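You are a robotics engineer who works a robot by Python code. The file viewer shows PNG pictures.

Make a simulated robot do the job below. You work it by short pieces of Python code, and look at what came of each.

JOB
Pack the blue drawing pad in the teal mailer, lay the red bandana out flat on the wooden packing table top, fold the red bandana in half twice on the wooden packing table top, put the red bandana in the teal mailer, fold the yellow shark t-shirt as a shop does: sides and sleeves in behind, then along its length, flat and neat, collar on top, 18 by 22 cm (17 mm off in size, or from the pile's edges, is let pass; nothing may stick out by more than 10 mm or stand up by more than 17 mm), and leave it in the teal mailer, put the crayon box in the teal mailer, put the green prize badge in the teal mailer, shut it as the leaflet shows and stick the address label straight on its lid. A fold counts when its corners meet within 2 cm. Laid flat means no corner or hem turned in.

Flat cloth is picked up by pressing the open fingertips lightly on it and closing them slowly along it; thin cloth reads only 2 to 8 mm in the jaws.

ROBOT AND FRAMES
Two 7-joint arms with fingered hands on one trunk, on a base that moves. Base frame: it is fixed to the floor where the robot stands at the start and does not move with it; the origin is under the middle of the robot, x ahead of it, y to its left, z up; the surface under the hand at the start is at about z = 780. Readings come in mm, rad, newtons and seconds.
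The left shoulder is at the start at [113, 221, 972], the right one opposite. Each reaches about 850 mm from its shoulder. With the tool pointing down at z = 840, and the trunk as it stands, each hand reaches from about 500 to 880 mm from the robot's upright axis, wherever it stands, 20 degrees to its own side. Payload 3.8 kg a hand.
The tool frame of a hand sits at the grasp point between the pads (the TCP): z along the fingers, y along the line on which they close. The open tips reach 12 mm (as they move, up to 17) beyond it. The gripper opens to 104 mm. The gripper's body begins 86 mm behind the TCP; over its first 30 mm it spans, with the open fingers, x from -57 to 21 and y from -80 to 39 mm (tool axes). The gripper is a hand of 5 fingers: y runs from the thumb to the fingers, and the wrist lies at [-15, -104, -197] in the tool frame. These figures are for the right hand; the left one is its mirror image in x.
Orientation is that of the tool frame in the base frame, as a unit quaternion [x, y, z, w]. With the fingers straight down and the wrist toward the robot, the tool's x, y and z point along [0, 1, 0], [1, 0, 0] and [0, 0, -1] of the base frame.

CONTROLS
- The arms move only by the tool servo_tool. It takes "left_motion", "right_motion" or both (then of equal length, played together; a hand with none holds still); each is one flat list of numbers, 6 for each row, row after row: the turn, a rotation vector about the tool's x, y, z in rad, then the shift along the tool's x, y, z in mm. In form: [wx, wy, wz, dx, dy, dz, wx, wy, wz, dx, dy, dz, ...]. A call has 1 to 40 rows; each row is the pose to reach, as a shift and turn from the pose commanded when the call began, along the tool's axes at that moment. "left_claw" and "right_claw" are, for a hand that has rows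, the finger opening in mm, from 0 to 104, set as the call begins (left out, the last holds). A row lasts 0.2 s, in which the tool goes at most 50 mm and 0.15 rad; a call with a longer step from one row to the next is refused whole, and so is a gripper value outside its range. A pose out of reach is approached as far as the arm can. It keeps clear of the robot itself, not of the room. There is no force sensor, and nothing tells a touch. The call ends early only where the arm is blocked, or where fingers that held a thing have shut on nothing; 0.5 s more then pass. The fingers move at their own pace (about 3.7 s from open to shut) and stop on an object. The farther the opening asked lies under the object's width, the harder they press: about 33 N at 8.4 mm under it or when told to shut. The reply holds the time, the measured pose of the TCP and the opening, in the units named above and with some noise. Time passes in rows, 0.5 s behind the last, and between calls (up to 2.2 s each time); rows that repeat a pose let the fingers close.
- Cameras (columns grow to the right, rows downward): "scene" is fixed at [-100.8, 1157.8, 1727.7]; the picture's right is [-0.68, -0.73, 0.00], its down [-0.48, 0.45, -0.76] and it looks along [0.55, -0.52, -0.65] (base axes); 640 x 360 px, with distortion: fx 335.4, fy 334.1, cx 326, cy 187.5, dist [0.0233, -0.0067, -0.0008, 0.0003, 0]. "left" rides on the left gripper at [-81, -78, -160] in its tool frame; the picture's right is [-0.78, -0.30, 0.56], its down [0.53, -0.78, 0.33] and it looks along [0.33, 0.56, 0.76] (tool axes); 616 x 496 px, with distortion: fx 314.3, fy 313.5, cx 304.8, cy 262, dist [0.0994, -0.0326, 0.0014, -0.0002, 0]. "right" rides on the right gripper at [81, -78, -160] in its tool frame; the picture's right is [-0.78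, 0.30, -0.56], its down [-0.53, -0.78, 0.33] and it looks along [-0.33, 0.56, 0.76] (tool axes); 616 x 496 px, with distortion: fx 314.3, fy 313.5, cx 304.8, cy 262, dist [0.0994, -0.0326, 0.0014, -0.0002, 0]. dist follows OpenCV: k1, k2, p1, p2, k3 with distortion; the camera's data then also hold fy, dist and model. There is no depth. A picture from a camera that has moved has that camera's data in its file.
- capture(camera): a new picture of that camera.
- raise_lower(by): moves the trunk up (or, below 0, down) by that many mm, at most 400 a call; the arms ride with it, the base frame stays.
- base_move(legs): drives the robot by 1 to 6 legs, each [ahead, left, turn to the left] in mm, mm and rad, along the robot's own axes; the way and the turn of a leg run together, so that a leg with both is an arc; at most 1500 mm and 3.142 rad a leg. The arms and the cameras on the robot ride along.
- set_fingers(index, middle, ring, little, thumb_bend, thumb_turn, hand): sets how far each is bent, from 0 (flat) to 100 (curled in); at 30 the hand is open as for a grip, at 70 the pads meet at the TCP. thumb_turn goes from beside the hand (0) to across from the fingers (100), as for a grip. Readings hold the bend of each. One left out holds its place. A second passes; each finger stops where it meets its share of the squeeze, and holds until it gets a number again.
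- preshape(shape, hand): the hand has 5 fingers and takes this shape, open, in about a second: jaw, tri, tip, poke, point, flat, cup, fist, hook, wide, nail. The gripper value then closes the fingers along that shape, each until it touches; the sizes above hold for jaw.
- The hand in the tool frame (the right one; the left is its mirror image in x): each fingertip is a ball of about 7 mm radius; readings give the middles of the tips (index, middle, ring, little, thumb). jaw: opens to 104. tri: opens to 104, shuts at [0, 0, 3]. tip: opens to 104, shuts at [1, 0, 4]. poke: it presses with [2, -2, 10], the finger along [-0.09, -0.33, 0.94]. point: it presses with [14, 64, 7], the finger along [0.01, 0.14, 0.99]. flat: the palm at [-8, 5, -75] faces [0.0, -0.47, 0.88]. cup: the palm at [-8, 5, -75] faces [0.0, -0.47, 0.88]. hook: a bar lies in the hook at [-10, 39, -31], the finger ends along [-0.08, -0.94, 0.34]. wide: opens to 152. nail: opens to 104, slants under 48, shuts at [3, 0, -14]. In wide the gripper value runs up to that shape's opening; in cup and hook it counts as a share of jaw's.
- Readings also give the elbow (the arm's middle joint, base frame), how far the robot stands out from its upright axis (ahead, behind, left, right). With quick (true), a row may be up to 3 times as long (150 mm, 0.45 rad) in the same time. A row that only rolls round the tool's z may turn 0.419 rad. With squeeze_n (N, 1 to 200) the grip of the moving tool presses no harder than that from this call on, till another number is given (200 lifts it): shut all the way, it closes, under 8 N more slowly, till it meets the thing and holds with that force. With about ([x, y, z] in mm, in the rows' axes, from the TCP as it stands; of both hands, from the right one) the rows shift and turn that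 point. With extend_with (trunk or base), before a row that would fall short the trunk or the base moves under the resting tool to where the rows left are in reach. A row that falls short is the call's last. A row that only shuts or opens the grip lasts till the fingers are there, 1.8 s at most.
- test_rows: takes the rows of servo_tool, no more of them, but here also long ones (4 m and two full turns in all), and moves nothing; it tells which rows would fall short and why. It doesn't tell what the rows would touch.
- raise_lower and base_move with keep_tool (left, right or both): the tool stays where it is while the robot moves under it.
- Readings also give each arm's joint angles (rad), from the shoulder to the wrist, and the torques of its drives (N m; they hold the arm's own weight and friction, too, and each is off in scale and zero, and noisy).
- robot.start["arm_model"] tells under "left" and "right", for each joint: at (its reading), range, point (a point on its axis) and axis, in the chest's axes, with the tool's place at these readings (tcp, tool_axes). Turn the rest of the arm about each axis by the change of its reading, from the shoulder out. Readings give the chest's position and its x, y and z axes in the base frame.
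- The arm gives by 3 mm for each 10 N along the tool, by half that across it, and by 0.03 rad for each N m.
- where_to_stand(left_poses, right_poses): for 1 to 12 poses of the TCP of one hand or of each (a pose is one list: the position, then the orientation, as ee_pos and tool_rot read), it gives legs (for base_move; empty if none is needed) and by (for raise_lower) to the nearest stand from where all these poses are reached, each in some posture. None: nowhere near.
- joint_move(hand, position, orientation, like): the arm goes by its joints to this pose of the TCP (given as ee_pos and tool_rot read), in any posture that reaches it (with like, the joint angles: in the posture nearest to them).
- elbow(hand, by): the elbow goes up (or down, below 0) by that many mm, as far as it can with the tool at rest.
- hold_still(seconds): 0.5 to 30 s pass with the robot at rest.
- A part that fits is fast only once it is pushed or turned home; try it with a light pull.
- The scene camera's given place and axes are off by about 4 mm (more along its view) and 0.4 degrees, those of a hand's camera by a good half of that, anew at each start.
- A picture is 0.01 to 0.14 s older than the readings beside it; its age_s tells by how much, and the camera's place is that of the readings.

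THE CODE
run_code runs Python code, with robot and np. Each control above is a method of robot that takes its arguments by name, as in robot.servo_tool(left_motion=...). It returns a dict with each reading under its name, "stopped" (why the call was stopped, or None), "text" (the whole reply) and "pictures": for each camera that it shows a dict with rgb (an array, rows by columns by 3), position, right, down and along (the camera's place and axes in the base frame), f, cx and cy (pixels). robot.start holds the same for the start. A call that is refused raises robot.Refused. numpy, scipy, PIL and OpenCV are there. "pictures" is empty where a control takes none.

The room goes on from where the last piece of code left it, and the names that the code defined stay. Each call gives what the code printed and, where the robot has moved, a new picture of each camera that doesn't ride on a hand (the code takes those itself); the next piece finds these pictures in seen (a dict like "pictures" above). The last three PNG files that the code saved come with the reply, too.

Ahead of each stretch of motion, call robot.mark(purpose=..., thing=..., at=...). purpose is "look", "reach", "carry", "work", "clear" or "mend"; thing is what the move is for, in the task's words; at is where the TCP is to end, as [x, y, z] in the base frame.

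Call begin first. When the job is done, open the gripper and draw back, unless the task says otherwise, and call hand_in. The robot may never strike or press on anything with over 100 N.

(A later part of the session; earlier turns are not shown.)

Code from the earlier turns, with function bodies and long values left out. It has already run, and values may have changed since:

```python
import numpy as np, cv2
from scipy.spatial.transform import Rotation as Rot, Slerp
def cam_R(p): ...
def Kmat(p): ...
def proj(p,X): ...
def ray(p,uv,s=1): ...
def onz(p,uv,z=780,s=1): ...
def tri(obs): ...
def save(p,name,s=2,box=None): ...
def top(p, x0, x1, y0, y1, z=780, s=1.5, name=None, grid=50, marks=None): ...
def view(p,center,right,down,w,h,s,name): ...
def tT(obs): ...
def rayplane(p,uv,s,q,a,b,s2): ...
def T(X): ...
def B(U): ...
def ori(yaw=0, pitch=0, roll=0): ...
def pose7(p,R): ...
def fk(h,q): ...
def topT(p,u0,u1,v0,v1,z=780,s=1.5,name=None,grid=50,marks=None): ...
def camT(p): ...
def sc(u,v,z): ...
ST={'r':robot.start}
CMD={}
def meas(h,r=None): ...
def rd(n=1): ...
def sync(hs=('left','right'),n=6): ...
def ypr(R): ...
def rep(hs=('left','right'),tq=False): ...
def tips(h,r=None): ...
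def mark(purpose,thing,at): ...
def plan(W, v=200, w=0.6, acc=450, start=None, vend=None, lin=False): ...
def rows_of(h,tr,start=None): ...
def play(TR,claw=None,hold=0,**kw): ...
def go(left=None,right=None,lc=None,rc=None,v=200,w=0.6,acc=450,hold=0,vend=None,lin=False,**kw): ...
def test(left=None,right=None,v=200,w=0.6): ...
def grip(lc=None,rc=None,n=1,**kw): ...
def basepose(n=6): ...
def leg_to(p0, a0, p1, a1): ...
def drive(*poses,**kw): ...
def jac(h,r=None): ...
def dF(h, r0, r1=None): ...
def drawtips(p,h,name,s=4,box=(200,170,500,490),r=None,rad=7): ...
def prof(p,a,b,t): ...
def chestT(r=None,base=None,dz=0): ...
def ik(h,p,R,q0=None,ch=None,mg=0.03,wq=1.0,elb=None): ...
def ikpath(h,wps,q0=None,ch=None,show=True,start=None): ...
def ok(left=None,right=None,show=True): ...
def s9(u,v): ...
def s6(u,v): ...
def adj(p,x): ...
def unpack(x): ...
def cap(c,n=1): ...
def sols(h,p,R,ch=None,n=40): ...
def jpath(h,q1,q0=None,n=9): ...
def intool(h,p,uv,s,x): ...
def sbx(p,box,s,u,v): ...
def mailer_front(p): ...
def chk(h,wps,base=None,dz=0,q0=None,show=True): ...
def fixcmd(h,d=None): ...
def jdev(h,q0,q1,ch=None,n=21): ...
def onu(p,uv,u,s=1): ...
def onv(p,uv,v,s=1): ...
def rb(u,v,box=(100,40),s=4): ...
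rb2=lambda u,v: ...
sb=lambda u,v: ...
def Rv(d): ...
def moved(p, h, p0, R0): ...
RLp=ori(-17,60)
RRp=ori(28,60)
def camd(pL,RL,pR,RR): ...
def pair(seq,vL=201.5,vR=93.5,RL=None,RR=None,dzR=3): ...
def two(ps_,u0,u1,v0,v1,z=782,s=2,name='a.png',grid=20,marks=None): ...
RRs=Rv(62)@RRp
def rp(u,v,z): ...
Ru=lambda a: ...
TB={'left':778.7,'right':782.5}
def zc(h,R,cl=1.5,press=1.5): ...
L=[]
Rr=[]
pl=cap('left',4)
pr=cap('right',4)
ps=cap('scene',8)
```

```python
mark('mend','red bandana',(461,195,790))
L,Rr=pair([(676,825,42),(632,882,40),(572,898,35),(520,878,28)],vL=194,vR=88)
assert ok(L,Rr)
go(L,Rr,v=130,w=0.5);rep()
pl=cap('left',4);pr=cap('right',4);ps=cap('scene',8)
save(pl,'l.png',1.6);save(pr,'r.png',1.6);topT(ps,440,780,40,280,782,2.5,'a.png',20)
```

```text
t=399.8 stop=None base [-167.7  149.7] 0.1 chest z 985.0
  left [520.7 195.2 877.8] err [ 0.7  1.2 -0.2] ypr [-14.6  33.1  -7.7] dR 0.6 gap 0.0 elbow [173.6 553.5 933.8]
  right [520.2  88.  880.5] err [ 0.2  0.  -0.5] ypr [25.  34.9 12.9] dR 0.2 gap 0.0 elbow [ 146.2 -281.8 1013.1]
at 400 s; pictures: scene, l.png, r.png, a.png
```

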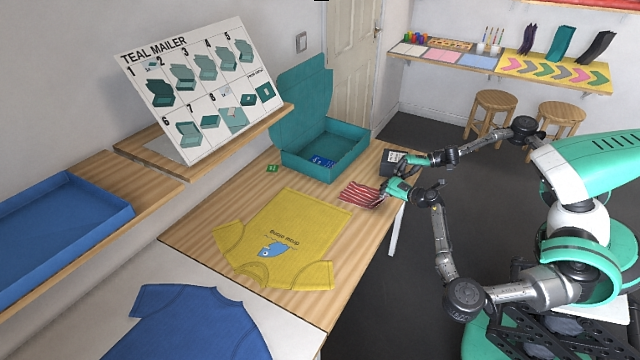

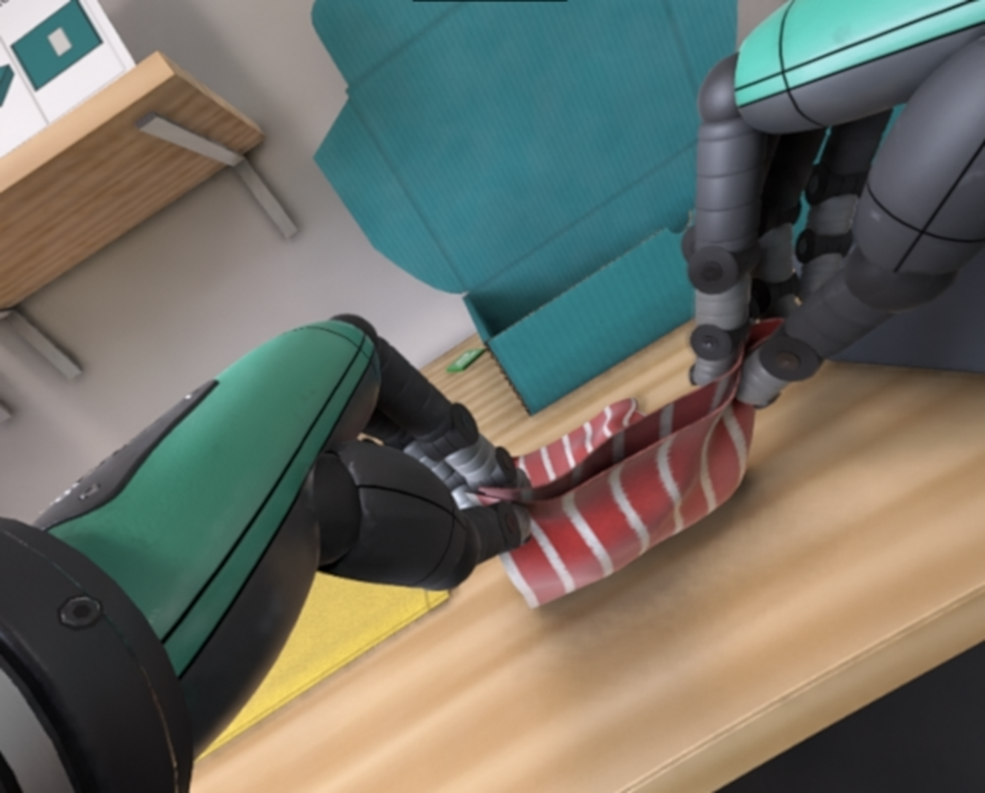

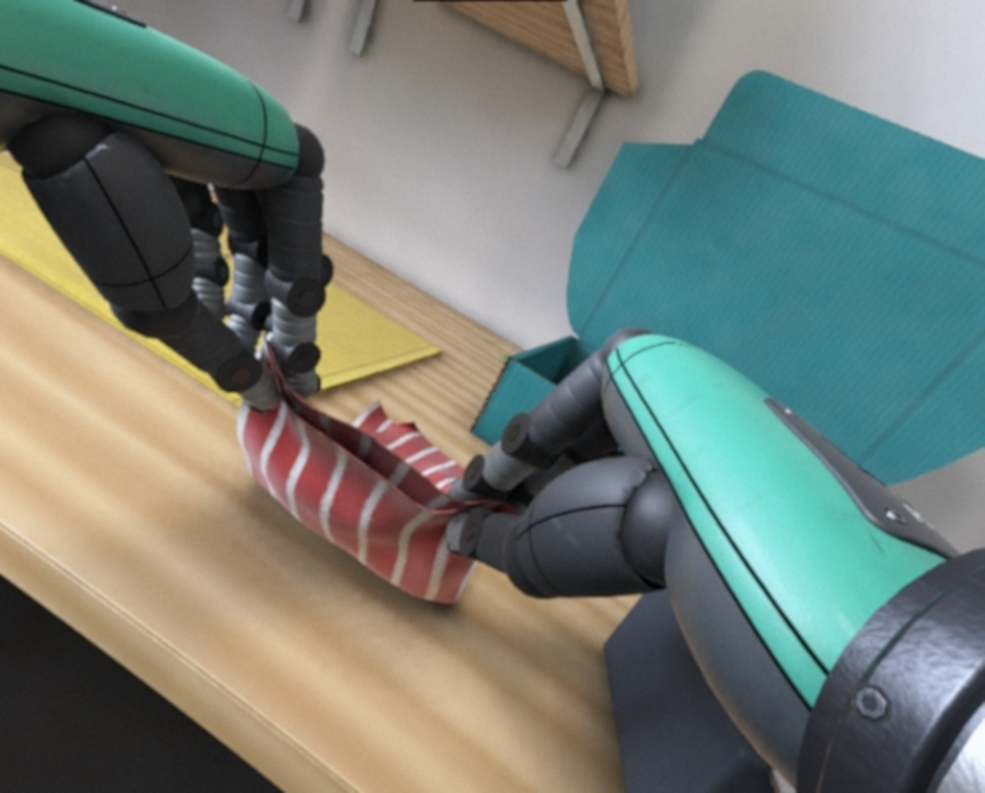

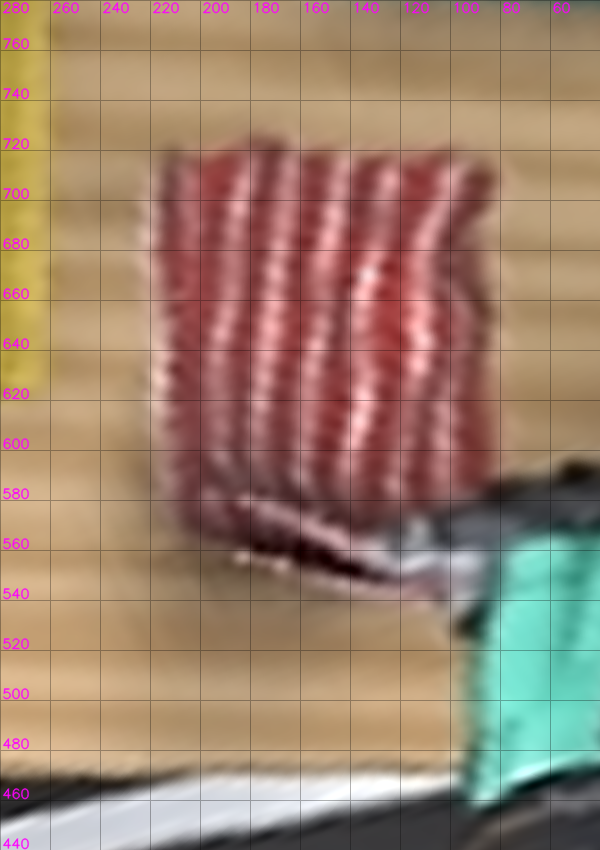

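```python
L,Rr=pair([(485,835,14),(466,800,3),(461,788,0)],vL=196,vR=89)
assert ok(L,Rr)
go(L,Rr,v=110,w=0.5)
mark('clear','red bandana',(520,200,900))
go([((460,196,782),RLp)],[((460,89,785),RRp)],lc=36,rc=36,v=8,hold=1)
L=[((432,200,778),RLp),((425,203,830),ori(-17,52)),((480,205,900),ori(-20,30)),((560,210,915),ori(-22,15))]
Rr=[((435,78,781),RRp),((428,70,833),ori(26,52)),((480,55,903),ori(24,30)),((560,45,918),ori(22,15))]
assert ok(L,Rr)
go(L,Rr,v=170,w=0.6);rep()
pl=cap('left',4);pr=cap('right',4);ps=cap('scene',8)
save(pl,'l.png',1.6);save(pr,'r.png',1.6);two([pl,pr],500,760,50,260,782,2.8,'a.png',20,None)
```

```text
t=405.8 stop=None base [-167.8  149.7] 0.1 chest z 984.9
  left [560.8 211.5 915.4] err [0.8 1.5 0.4] ypr [-21.8  15.1   0.2] dR 0.3 gap 35.8 elbow [206.3 508.2 981.2]
  right [559.5  45.  917.5] err [-0.5  0.  -0.5] ypr [22.2 14.9 -0.1] dR 0.2 gap 37.9 elbow [ 176.8 -239.  1043.1]
at 406 s; pictures: scene, r.png, t_.png, a.png
```

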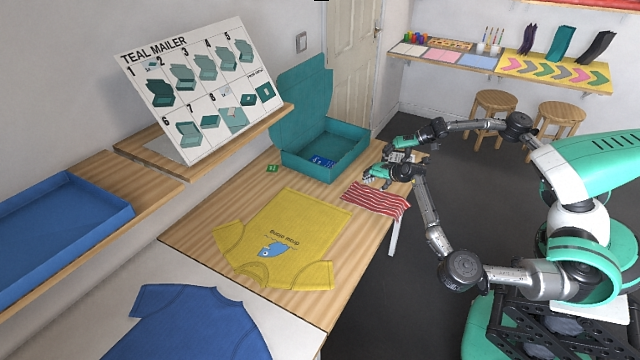

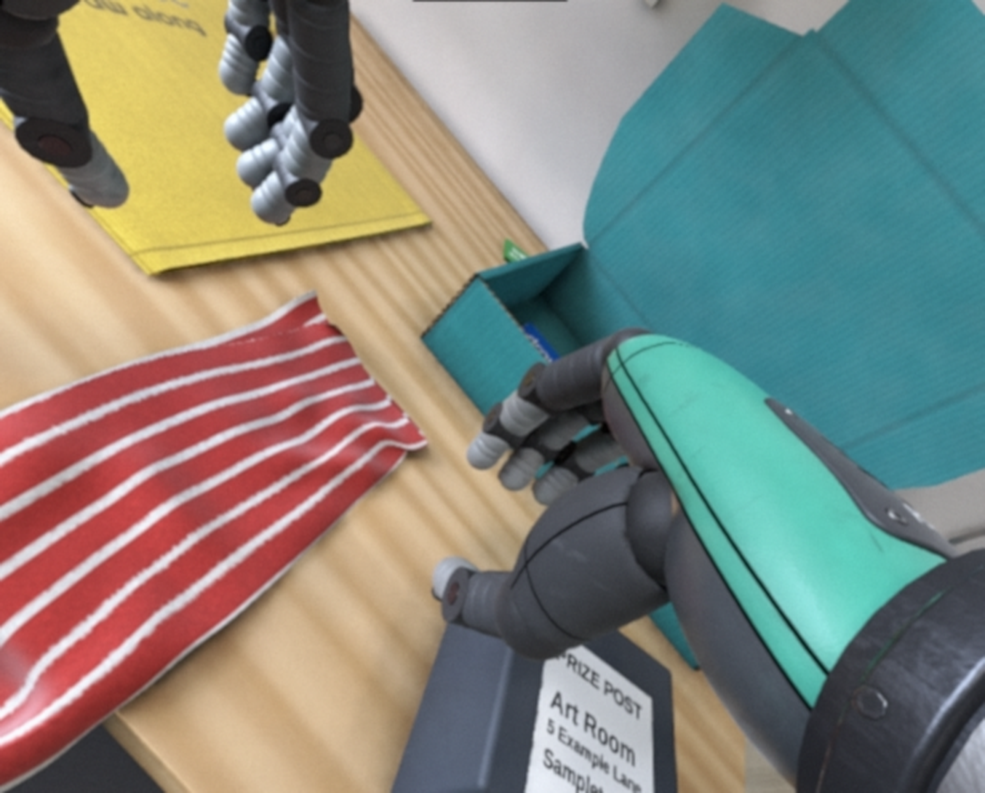

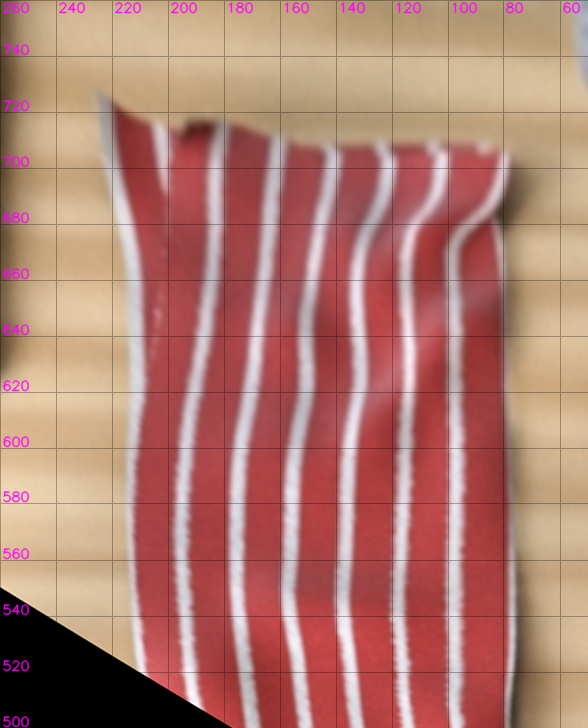

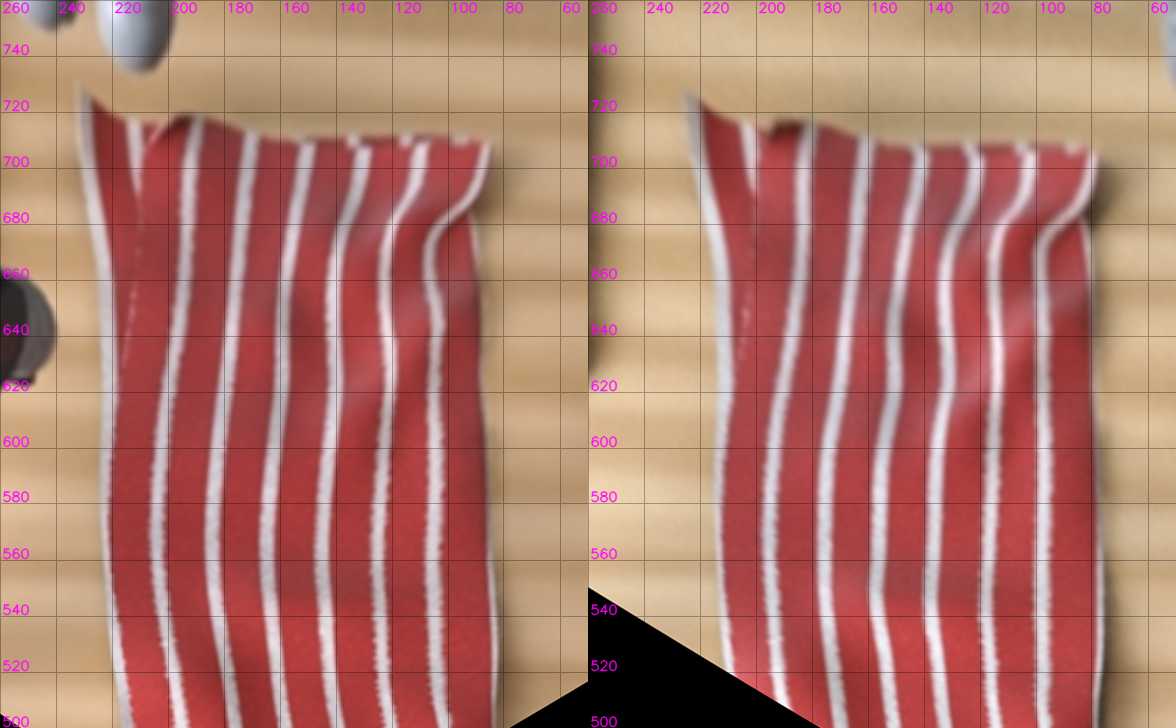

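```python
pl=cap('left',8);pr=cap('right',8);ps=cap('scene',12)
def boxat(p,X,r): 
    c=proj(camT(p),np.array(X,float));return (int(c[0]-r),int(c[1]-r*0.75),int(c[0]+r),int(c[1]+r*0.75))
bl=boxat(pl,(690,150,785),70);br=boxat(pr,(690,150,785),70);bs=boxat(ps,(690,150,785),28)
save(pl,'l.png',8,bl);save(pr,'r.png',8,br);save(ps,'s.png',16,bs);print(bl,br,bs)
```

```text
(297, 211, 437, 316) (150, 182, 290, 287) (322, 169, 378, 211)
at 406 s; pictures: l.png, r.png, s.png
```

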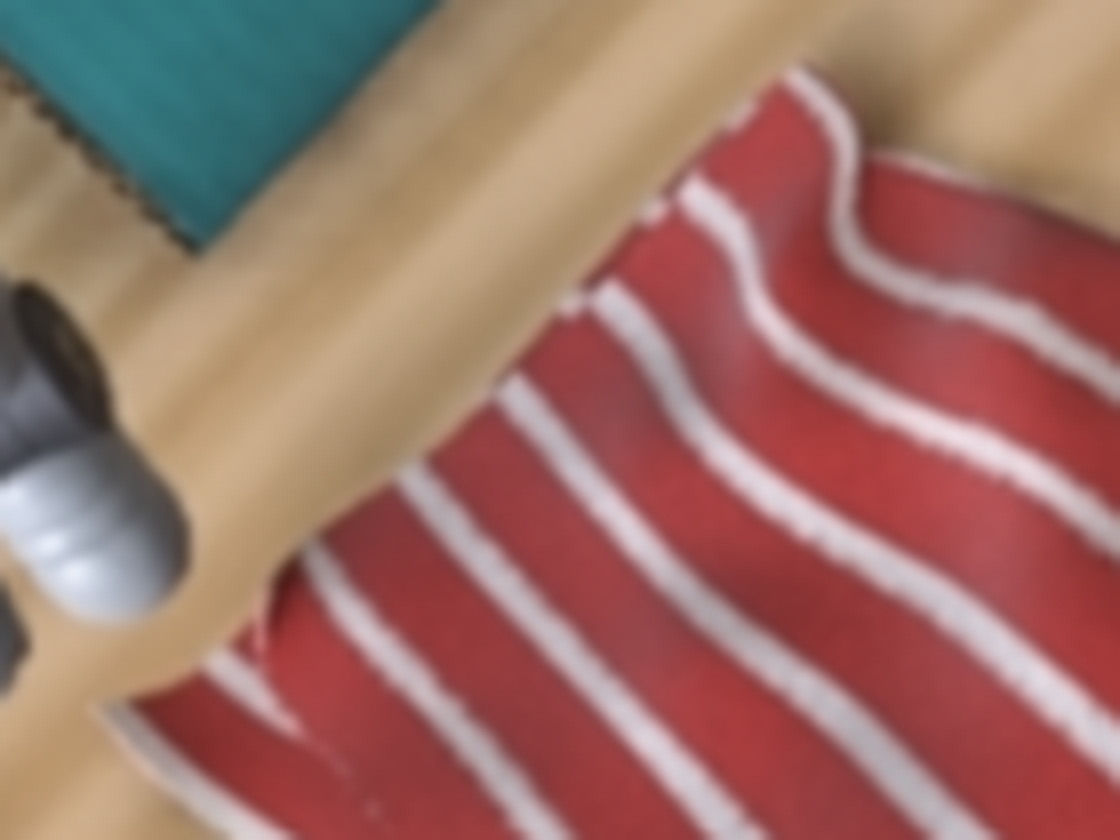

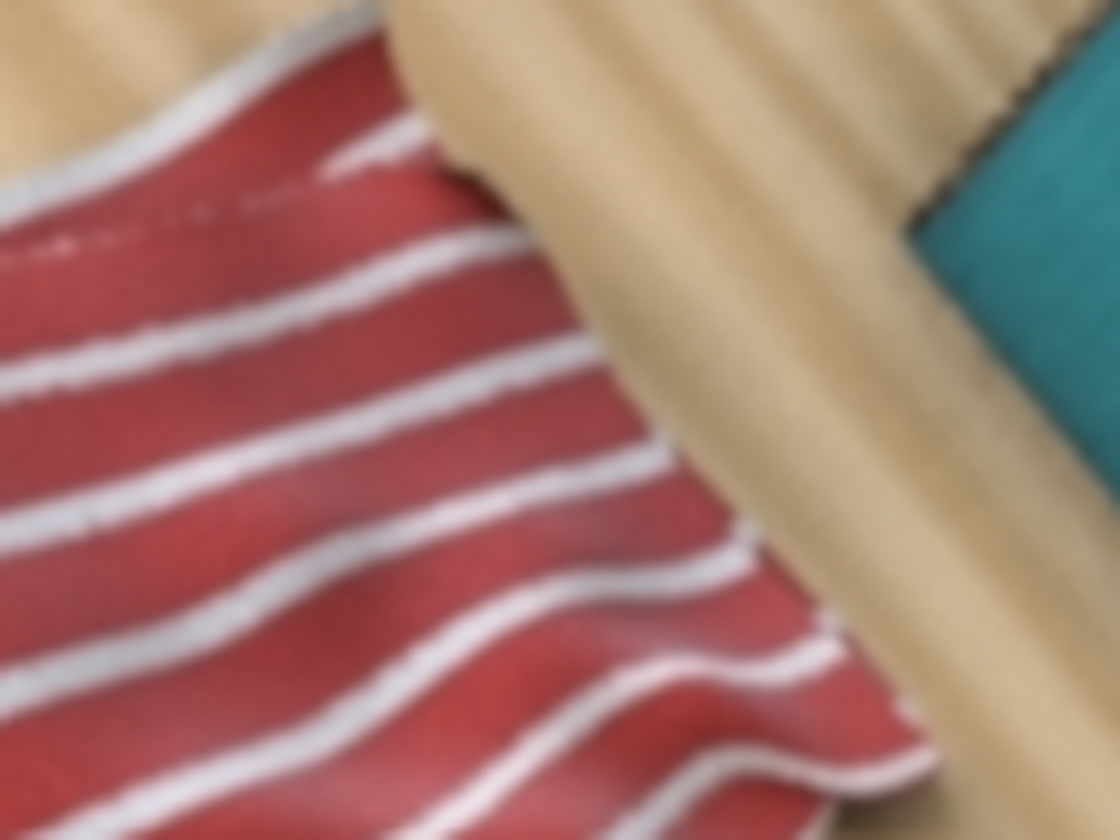

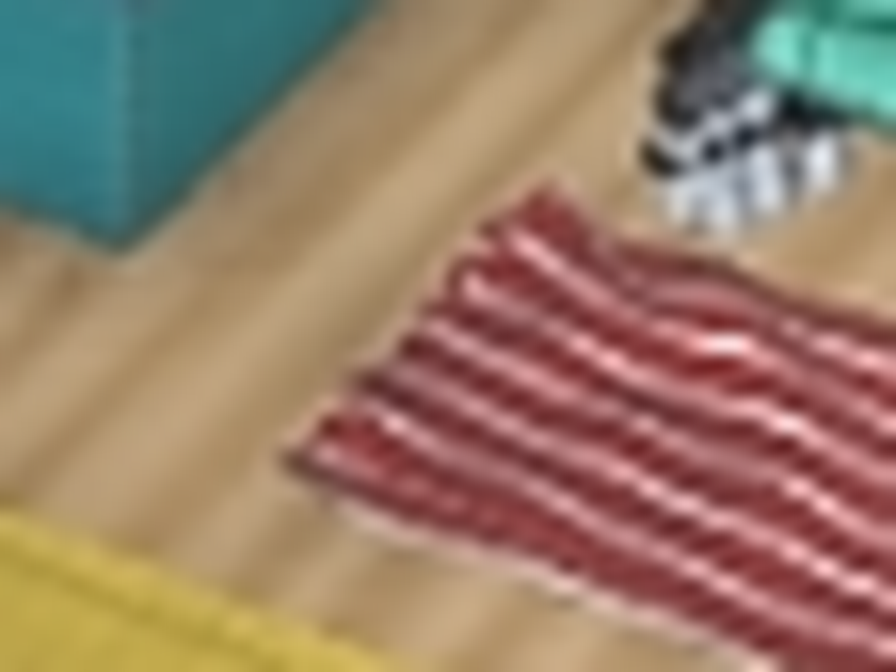

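```python
src='''
def spheres(h,p,R,gap=0):
    g=gap/2
    S=[(81,-78,-160,26),(48,-90,-180,16),(-15,-104,-197,45),(2,15,-100,24),(-35,15,-100,24),(-5,-25,-125,32),(-30,-25,-125,30),(-15,-65,-160,40),(0,-46,-85,22),(0,-8-g,3,7.5),(0,-20-g*0.85,-20,10),(0,-34-g*0.5,-48,14)]
    for x,dz,dy in((6,4,7),(-11,4,7),(-27,0,8),(-42,-12-gap*0.07,10)):
        S+=[(x,dy+g,dz,7.5),(x,dy+10+g*0.9,dz-20,8.5),(x,dy+24+g*0.55,dz-50,9.5),(x,32+g*0.1,dz-90,11)]
    S=np.array(S,float)
    if h=='left': S[:,0]*=-1
    return np.array(p,float)+S[:,:3]@R.T,S[:,3]
def hh(L,Rr,gl=0,gr=0):
    a,ra=spheres('left',*L,gl);b,rb_=spheres('right',*Rr,gr)
    D=np.linalg.norm(a[:,None]-b[None],axis=2)-ra[:,None]-rb_[None];i=np.unravel_index(D.argmin(),D.shape)
    return round(float(D.min()),1),tuple(int(x) for x in i)
def boxd(c,r,box):
    cen,half,ang=box;q=(c-np.array(cen))@Rot.from_euler('z',ang,degrees=True).as_matrix()
    d=np.abs(q)-np.array(half);return np.linalg.norm(np.maximum(d,0),axis=1)+np.minimum(d.max(1),0)-r
OBS={'disp':((587,-73,815),(53,53,36),15.5),'label':((560,-85,855),(58,39,1),15)}
def clear(h,wps,gap=0,obs=None,start=None):
    TR=plan({h:wps},v=60,w=0.3,acc=5000,start=start)[h];o={}
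    for k,b in (obs or OBS).items():
        ds=[boxd(*spheres(h,p,R,gap),b) for p,R in TR];i=np.unravel_index(np.argmin(ds),np.shape(ds));o[k]=(round(float(np.min(ds))),int(i[1]))
    return o
def hhpath(L,Rr,gl=0,gr=0,start=None):
    W={h:x for h,x in (('left',L),('right',Rr)) if x is not None};TR=plan(W,v=60,w=0.3,acc=5000,start=start);n=len(next(iter(TR.values())));st=start or CMD
    return min(hh(TR['left'][i] if L else st['left'],TR['right'][i] if Rr else st['right'],gl,gr) for i in range(n))
def at_tip(X,R,off): return np.array(X,float)-R@np.array(off,float)
'''
open('lib6.py','w').write(src);exec(src)
RRpin=ori(20,40);RLsw=ori(-35,22)
pR=at_tip((615,93,790),RRpin,(0,-8,3))
pL0=at_tip((668,165,788),RLsw,(0,-25,3));pL1=at_tip((700,213,788),RLsw,(0,-25,3))
print(pR,pL0,pL1,hh((pL0,RLsw),(pR,RRpin),36,0),clear('right',[(pR+[0,0,40],RRpin),(pR,RRpin)]))
for bs in (-130,-100,-80):
    chk('left',[(pL0,RLsw),(pL1,RLsw)],base=(bs,150,0));chk('right',[(pR,RRpin)],base=(bs,150,0))
```

```text
[618.9  94.4 797.4] [686.1 152.3 800.1] [718.1 200.3 800.1] (48.2, (0, 3)) {'disp': (37, 6), 'label': (53, 6)}
left (-130, 150, 0) [0.0, 0.0] [1.75, 0.21, -1.11, 0.66, 1.44, -0.67, -0.37] [272.8 408.1 926.2]
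right (-130, 150, 0) [0.0] [1.57, 0.7, -1.35, 1.67, 0.12, -0.62, 1.24] [ 212.1 -237.3  888.1]
left (-100, 150, 0) [0.0, 0.0] [1.73, 0.38, -1.22, 0.97, 1.35, -0.65, -0.12] [291.8 454.8 919.4]
right (-100, 150, 0) [0.0] [1.58, 0.77, -1.39, 1.8, 0.07, -0.69, 1.31] [ 231.7 -253.1  894. ]
left (-80, 150, 0) [0.0, 0.0] [1.72, 0.46, -1.26, 1.13, 1.29, -0.64, 0.01] [304.  477.4 919.2]
right (-80, 150, 0) [0.0] [1.6, 0.81, -1.42, 1.89, 0.05, -0.73, 1.36] [ 245.1 -262.4  898.5]
at 406 s; pictures: none, as the robot has not moved
```

```python
mark('mend','red bandana',pR)
drive((-87,150,0));rep()
pR=at_tip((615,92,789),RRpin,(0,-8,3));pL0=at_tip((672,172,788),RLsw,(0,-25,3))
L=[(pL0+[-10,15,45],RLsw),(pL0+[0,0,8],RLsw)];Rr=[(pR+[5,-8,50],ori(20,34)),(pR+[0,0,10],RRpin)]
print(hhpath(L,Rr,36,20),clear('right',Rr,20));assert ok(L,Rr)
go(L,Rr,rc=0,v=100,w=0.5,squeeze_n=10);rep();r0=ST['r']
go([(pL0,RLsw)],[(pR,RRpin)],v=25);rep();print(dF('left',r0),dF('right',r0),tips('left')[4],tips('right')[4])
pl=cap('left',4);pr=cap('right',4)
save(pl,'l.png',1.6);save(pr,'r.png',1.6)
```

```text
t=407.6 stop=None base [-87.8 151.2] 0.1 chest z 984.8
  left [642.4 210.5 914. ] err [0. 0. 0.] ypr [-21.8  15.1   0.2] dR 0.0 gap 35.8 elbow [287.8 507.6 980.8]
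  right [640.7  44.4 916.1] err [0. 0. 0.] ypr [21.9 14.9 -0.1] dR 0.0 gap 37.9 elbow [ 256.4 -239.1 1043.1]
(48.4, (0, 0)) {'disp': (41, 6), 'label': (55, 6)}
t=409.6 stop=None base [-88.  151.2] 0.1 chest z 984.4
  left [689.3 159.5 808.9] err [-0.8  0.1  0.8] ypr [-34.9  22.    0.3] dR 0.3 gap 35.8 elbow [299.6 471.2 922. ]
  right [618.2  93.6 807.6] err [-0.7  0.1  1.2] ypr [20.4 40.1 -0.1] dR 0.4 gap 0.0 elbow [ 247.7 -262.8  939.2]
t=410.7 stop=None base [-88.  151.2] 0.1 chest z 984.4
  left [689.4 159.  801.1] err [-0.7 -0.3  1. ] ypr [-35.   22.1   0.2] dR 0.2 gap 35.8 elbow [299.6 471.2 919.2]
  right [618.4  92.9 797. ] err [-0.5 -0.6  0.6] ypr [20.4 40.  -0.1] dR 0.4 gap 0.0 elbow [ 246.8 -262.6  933.1]
[-0.5  0.4 -0.1] [ 4.7  3.  -1.6] [670.5 172.7 787.9] [616.4  92.  791. ]
at 411 s; pictures: scene, l.png, r.png
```

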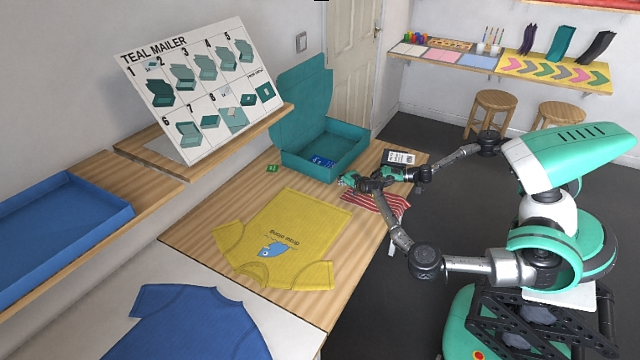

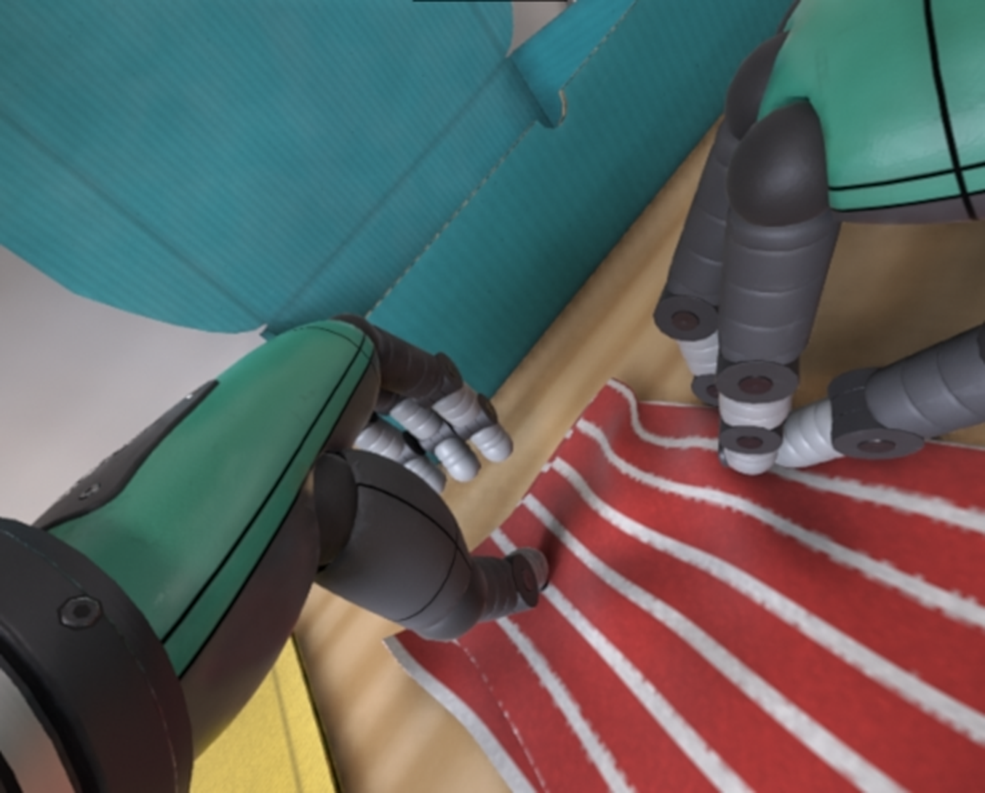

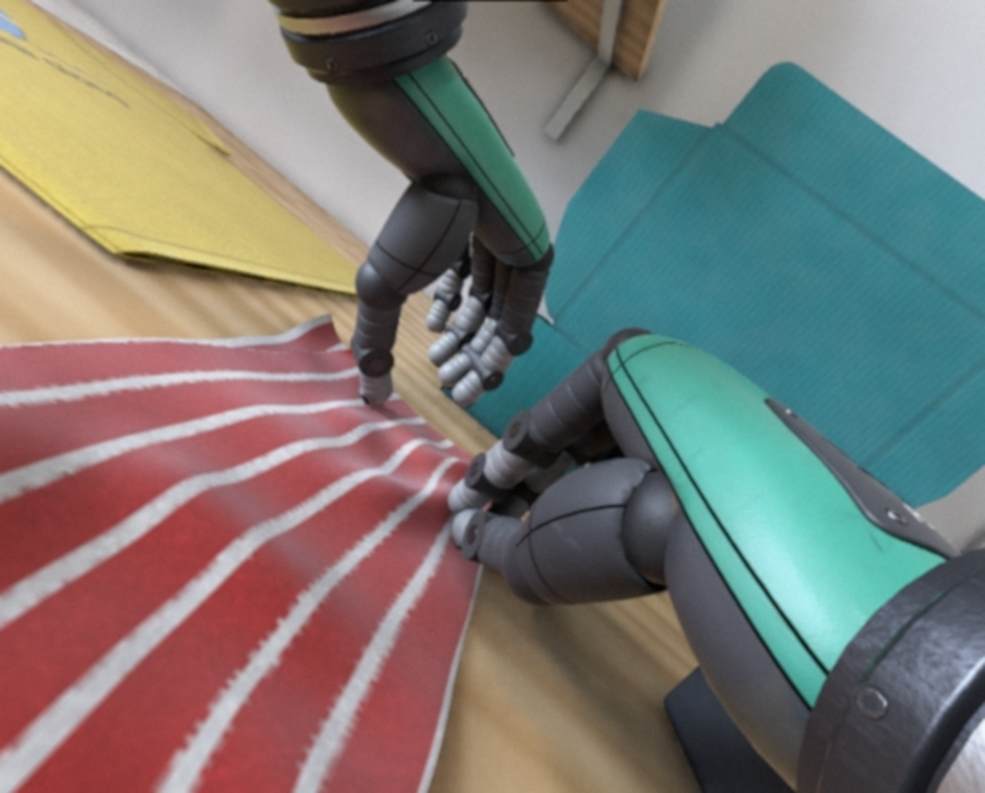

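```python
r0=ST['r'];e0={h:meas(h)[0][2]-CMD[h][0][2] for h in CMD}
go([(pL0-[0,0,2.5],RLsw)],[(pR-[0,0,6],RRpin)],v=20);rep();print(dF('left',r0),dF('right',r0))
e={h:meas(h)[0][2]-CMD[h][0][2]-e0[h] for h in CMD};print(e)
if e['right']>1.5 and e['left']>0.3:
    mark('mend','red bandana',pL0+[17,26,-2.5])
    go([(pL0+[17,26,-2.5],RLsw)],None,v=25);rep()
pl=cap('left',4);pr=cap('right',4)
save(pl,'l.png',1.6);save(pr,'r.png',1.6);two([pl],580,760,50,260,782,3,'a.png',20,None)
```

```text
t=411.4 stop=None base [-88.  151.2] 0.1 chest z 984.9
  left [688.8 159.8 800. ] err [-1.3  0.5  2.4] ypr [-35.   22.1   0.2] dR 0.2 gap 35.8 elbow [298.4 471.6 918. ]
  right [617.6  93.9 794.3] err [-1.4  0.4  3.9] ypr [20.3 40.3 -0.1] dR 0.5 gap 0.0 elbow [ 247.1 -261.5  930. ]
[-3.2  2.3  3.6] [-0.9 -0.5  4.3]
{'left': np.float64(1.3999999999999773), 'right': np.float64(3.2999999999999545)}
t=413.4 stop=None base [-88.  151.2] 0.1 chest z 984.7
  left [705.4 183.7 800.7] err [-1.7 -1.6  3.1] ypr [-34.8  22.    0.1] dR 0.2 gap 35.7 elbow [298.4 471.6 918. ]
  right [618.1  94.1 793.9] err [-0.9  0.7  3.5] ypr [20.3 40.3 -0.1] dR 0.5 gap 0.0 elbow [ 247.1 -261.5  930. ]
at 416 s; pictures: scene, r.png, t_.png, a.png
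```

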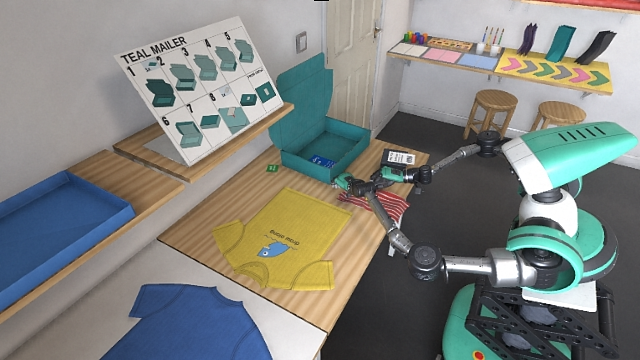

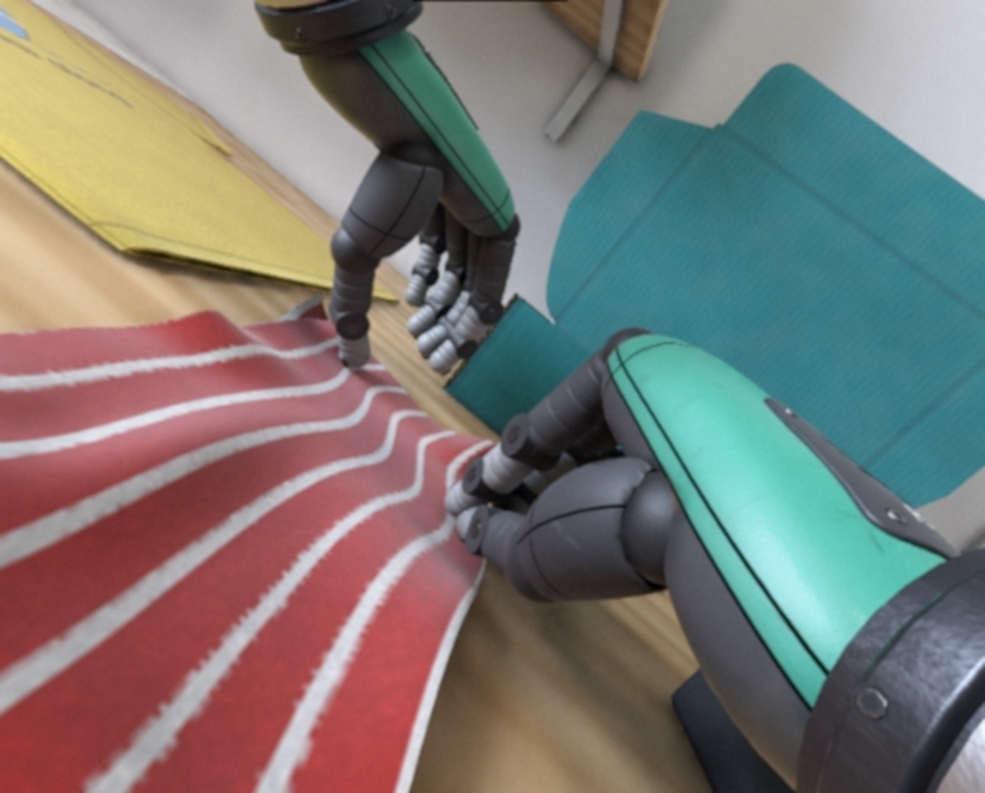

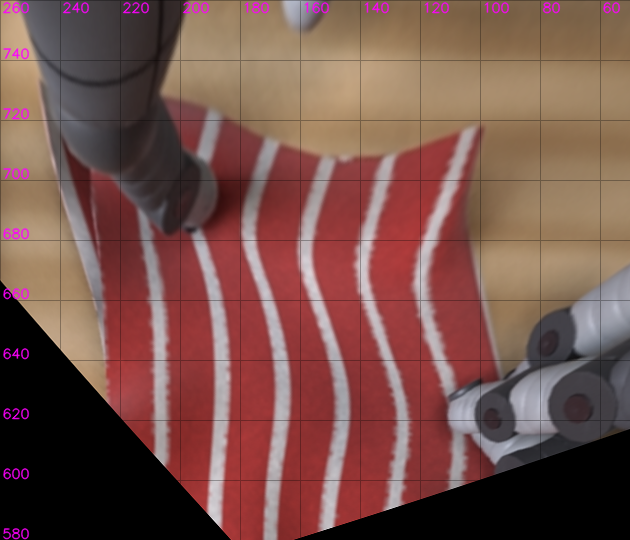

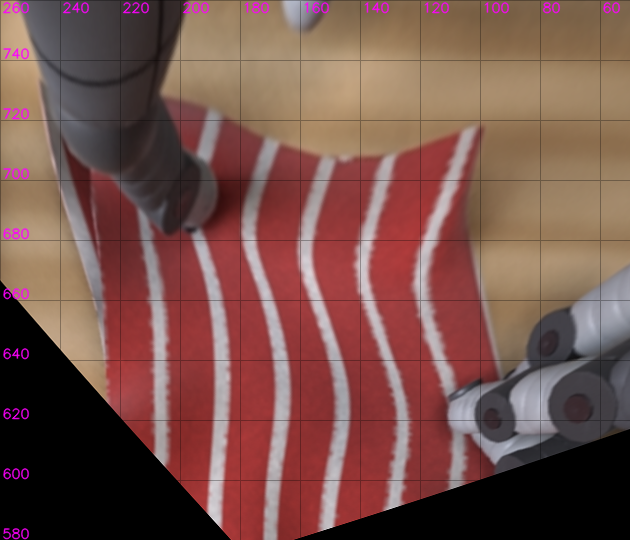

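```python
pl=cap('left',8);pr=cap('right',8);ps=cap('scene',12)
bl=boxat(pl,(700,200,785),90);br=boxat(pr,(700,200,785),60);bs=boxat(ps,(690,190,785),28)
save(pl,'l.png',6,bl);save(pr,'r.png',9,br);save(ps,'s.png',16,bs);print(bl,br,bs)
```

```text
(230, 286, 410, 421) (153, 169, 273, 259) (317, 174, 373, 216)
at 425 s; pictures: l.png, r.png, s.png
```

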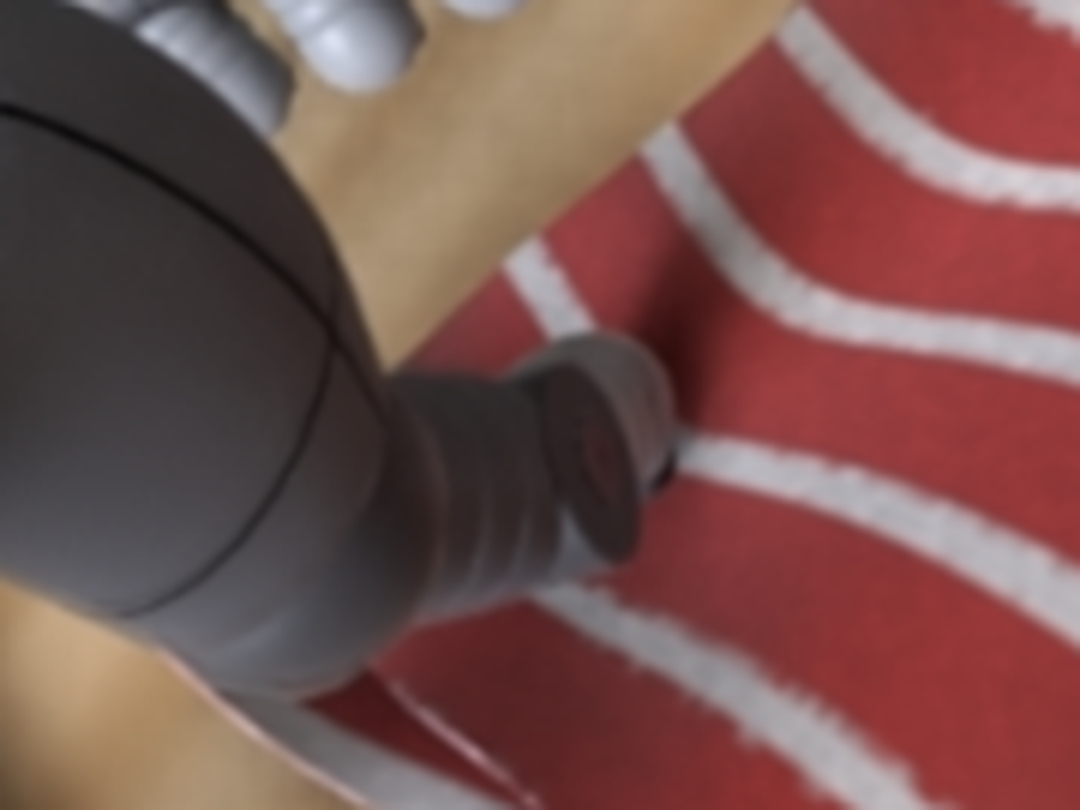

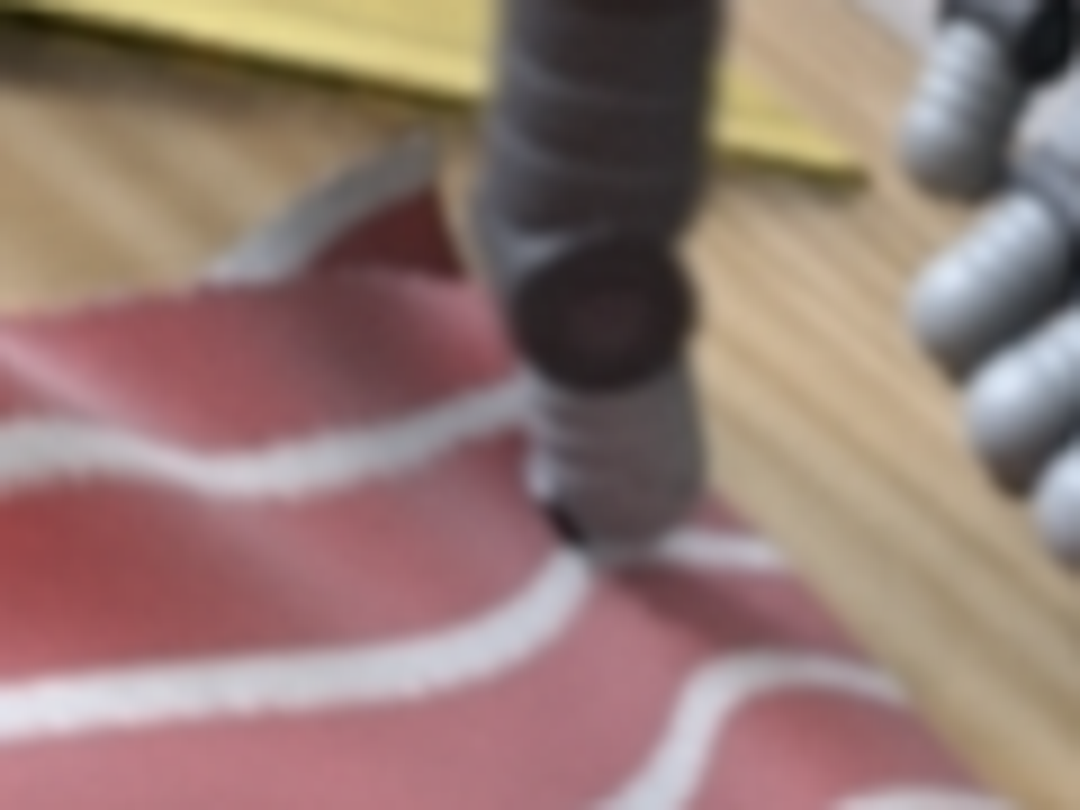

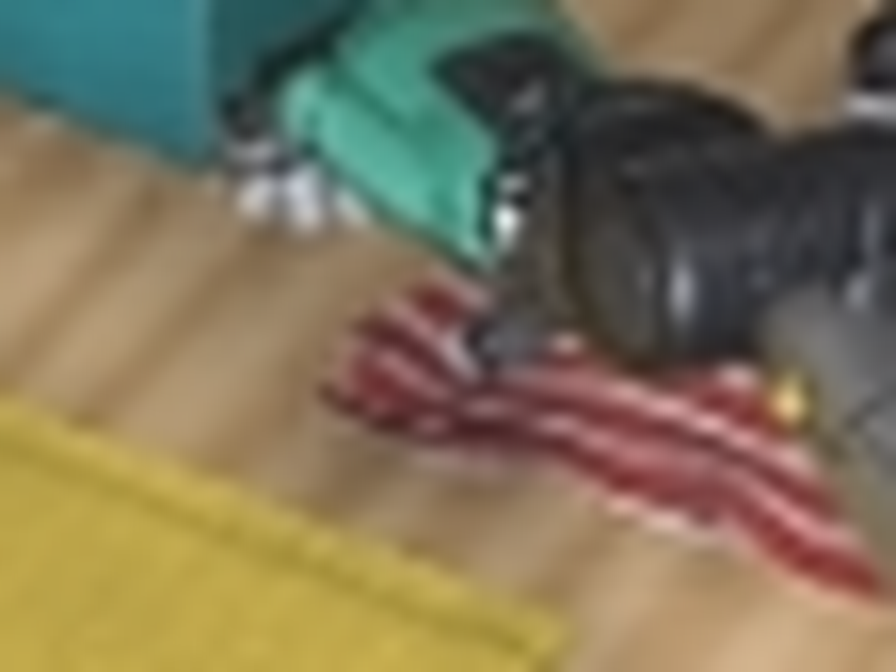

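```python
mark('mend','red bandana',(428,204,775))
go([(pL0+[3,4,-2],RLsw)],None,v=50)
L=[(pL0+[-5,8,40],RLsw),((560,205,860),ori(-24,36)),((440,205,830),ori(-18,55)),((424,206,774),RLp)]
Rr=[(pR+[-5,0,40],RRpin),((520,85,865),ori(24,45)),((440,78,833),ori(27,56)),((428,76,777),RRp)]
print(hhpath(L,Rr,46,46),clear('right',Rr,46));assert ok(L,Rr)
go(L,Rr,lc=48,rc=48,v=170,w=0.6);rep(tq=True)
pl=cap('left',3);pr=cap('right',3);ps=cap('scene',6)
save(pl,'l.png',1.6);save(pr,'r.png',1.6);topT(ps,400,780,40,280,782,2.2,'a.png',20)
```

```text
(58.4, (0, 3)) {'disp': (39, 6), 'label': (54, 6)}
t=430.6 stop=None base [-88.  151.2] 0.1 chest z 985.1
  left [423.7 206.7 774. ] err [-0.3  0.7 -0. ] ypr [-17.1  59.9   0. ] dR 0.2 gap 47.5 elbow [128.3 602.4 820.1]
     q [0.93, 1.0, -1.34, 2.41, -1.0, -1.08, 1.69] tq [8.28, 2.5, 4.73, 5.38, -1.08, -0.07, 0.02] bend [51.0, 52.0, 52.0, 51.0, 53.0, 100.0]
  right [428.2  75.9 777.4] err [ 0.2 -0.1  0.4] ypr [28.  59.8  0.3] dR 0.3 gap 46.8 elbow [ 136.9 -334.5  900.8]
     q [1.42, 1.22, -1.77, 2.4, -1.06, -0.92, 2.06] tq [7.94, 2.44, 6.35, 4.61, -0.7, -0.37, 0.05] bend [51.0, 51.0, 51.0, 52.0, 53.0, 100.0]
at 431 s; pictures: scene, l.png, r.png, a.png
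```

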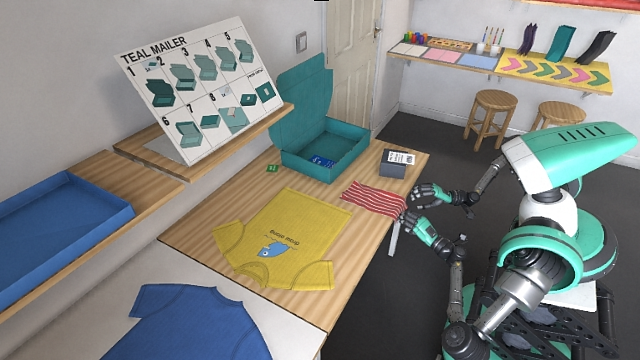

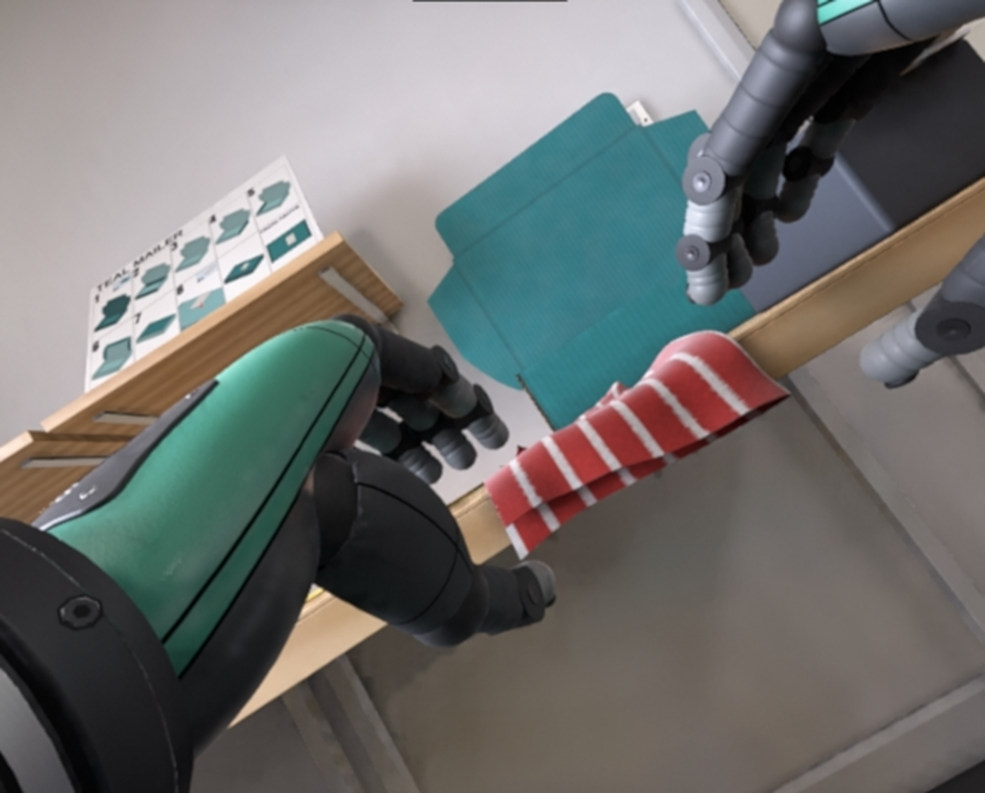

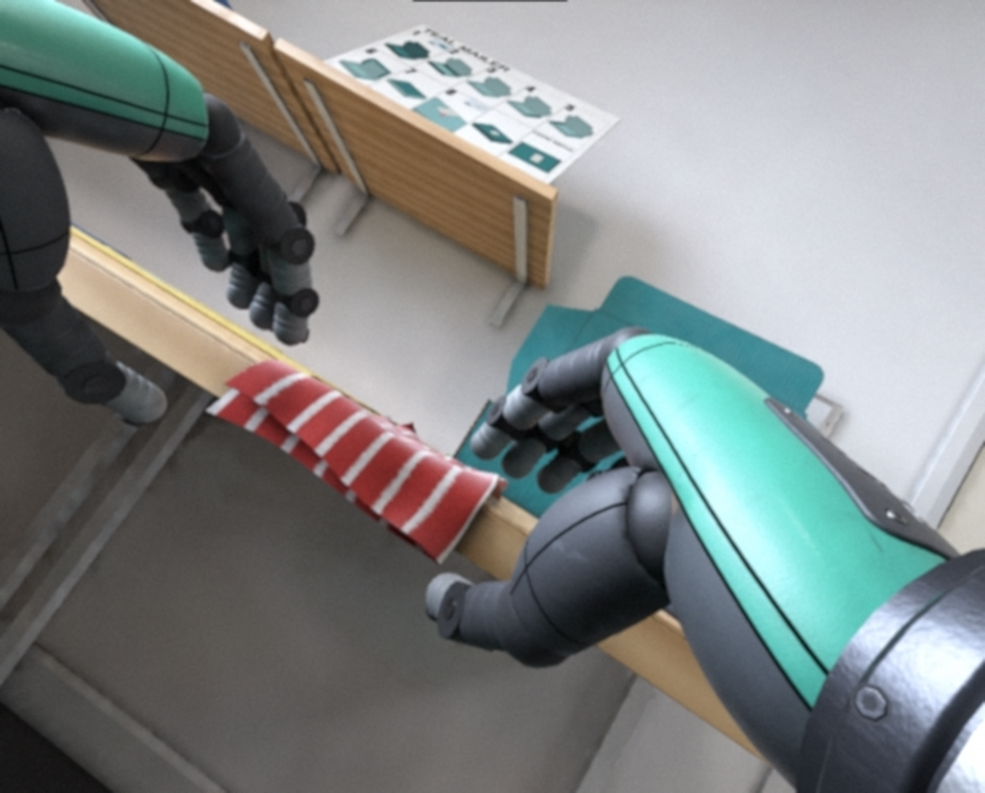

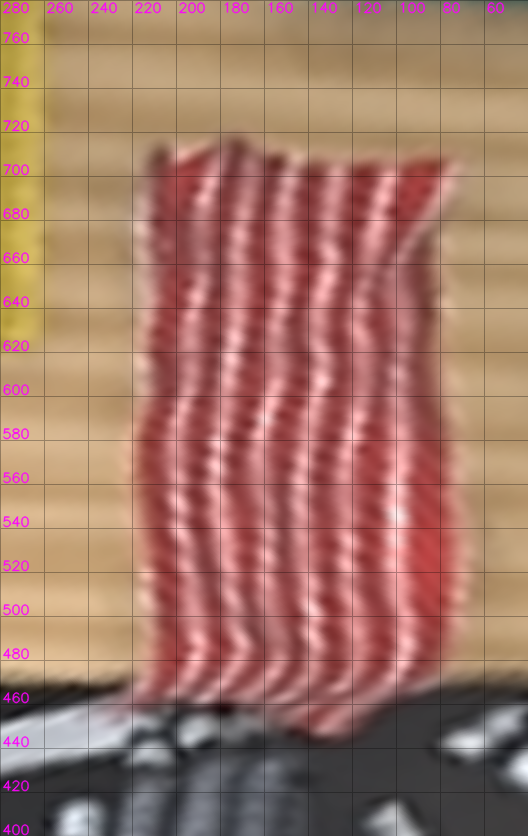

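```python
print(tT([(pl,(522,558),1.6),(pr,(206,410),1.6)]),tT([(pl,(505,527),1.6),(pr,(226,384),1.6)]),tT([(pl,(790,395),1.6),(pr,(438,562),1.6)]))
for u in (450,460): print(onu(pl,(522,558),u,1.6),onu(pl,(505,527),u,1.6),onu(pr,(438,562),u,1.6))
print(tips('left')[4],tips('right')[4])
```

```text
(array([472.7, 217.7, 744.8]), [1.6, 1.6]) (array([471.5, 216.5, 760.9]), [2.0, 2.0]) (array([457.2,  81.7, 747.3]), [0.9, 0.9])
[450.  214.6 750.1] [450.  213.7 764.9] [450.   81.1 747.7]
[460.  216.  748.5] [460.  215.1 764. ] [460.   81.9 745.8]
[410.2 210.6 744.9] [417.   69.5 748.4]
at 431 s; pictures: none, as the robot has not moved
```

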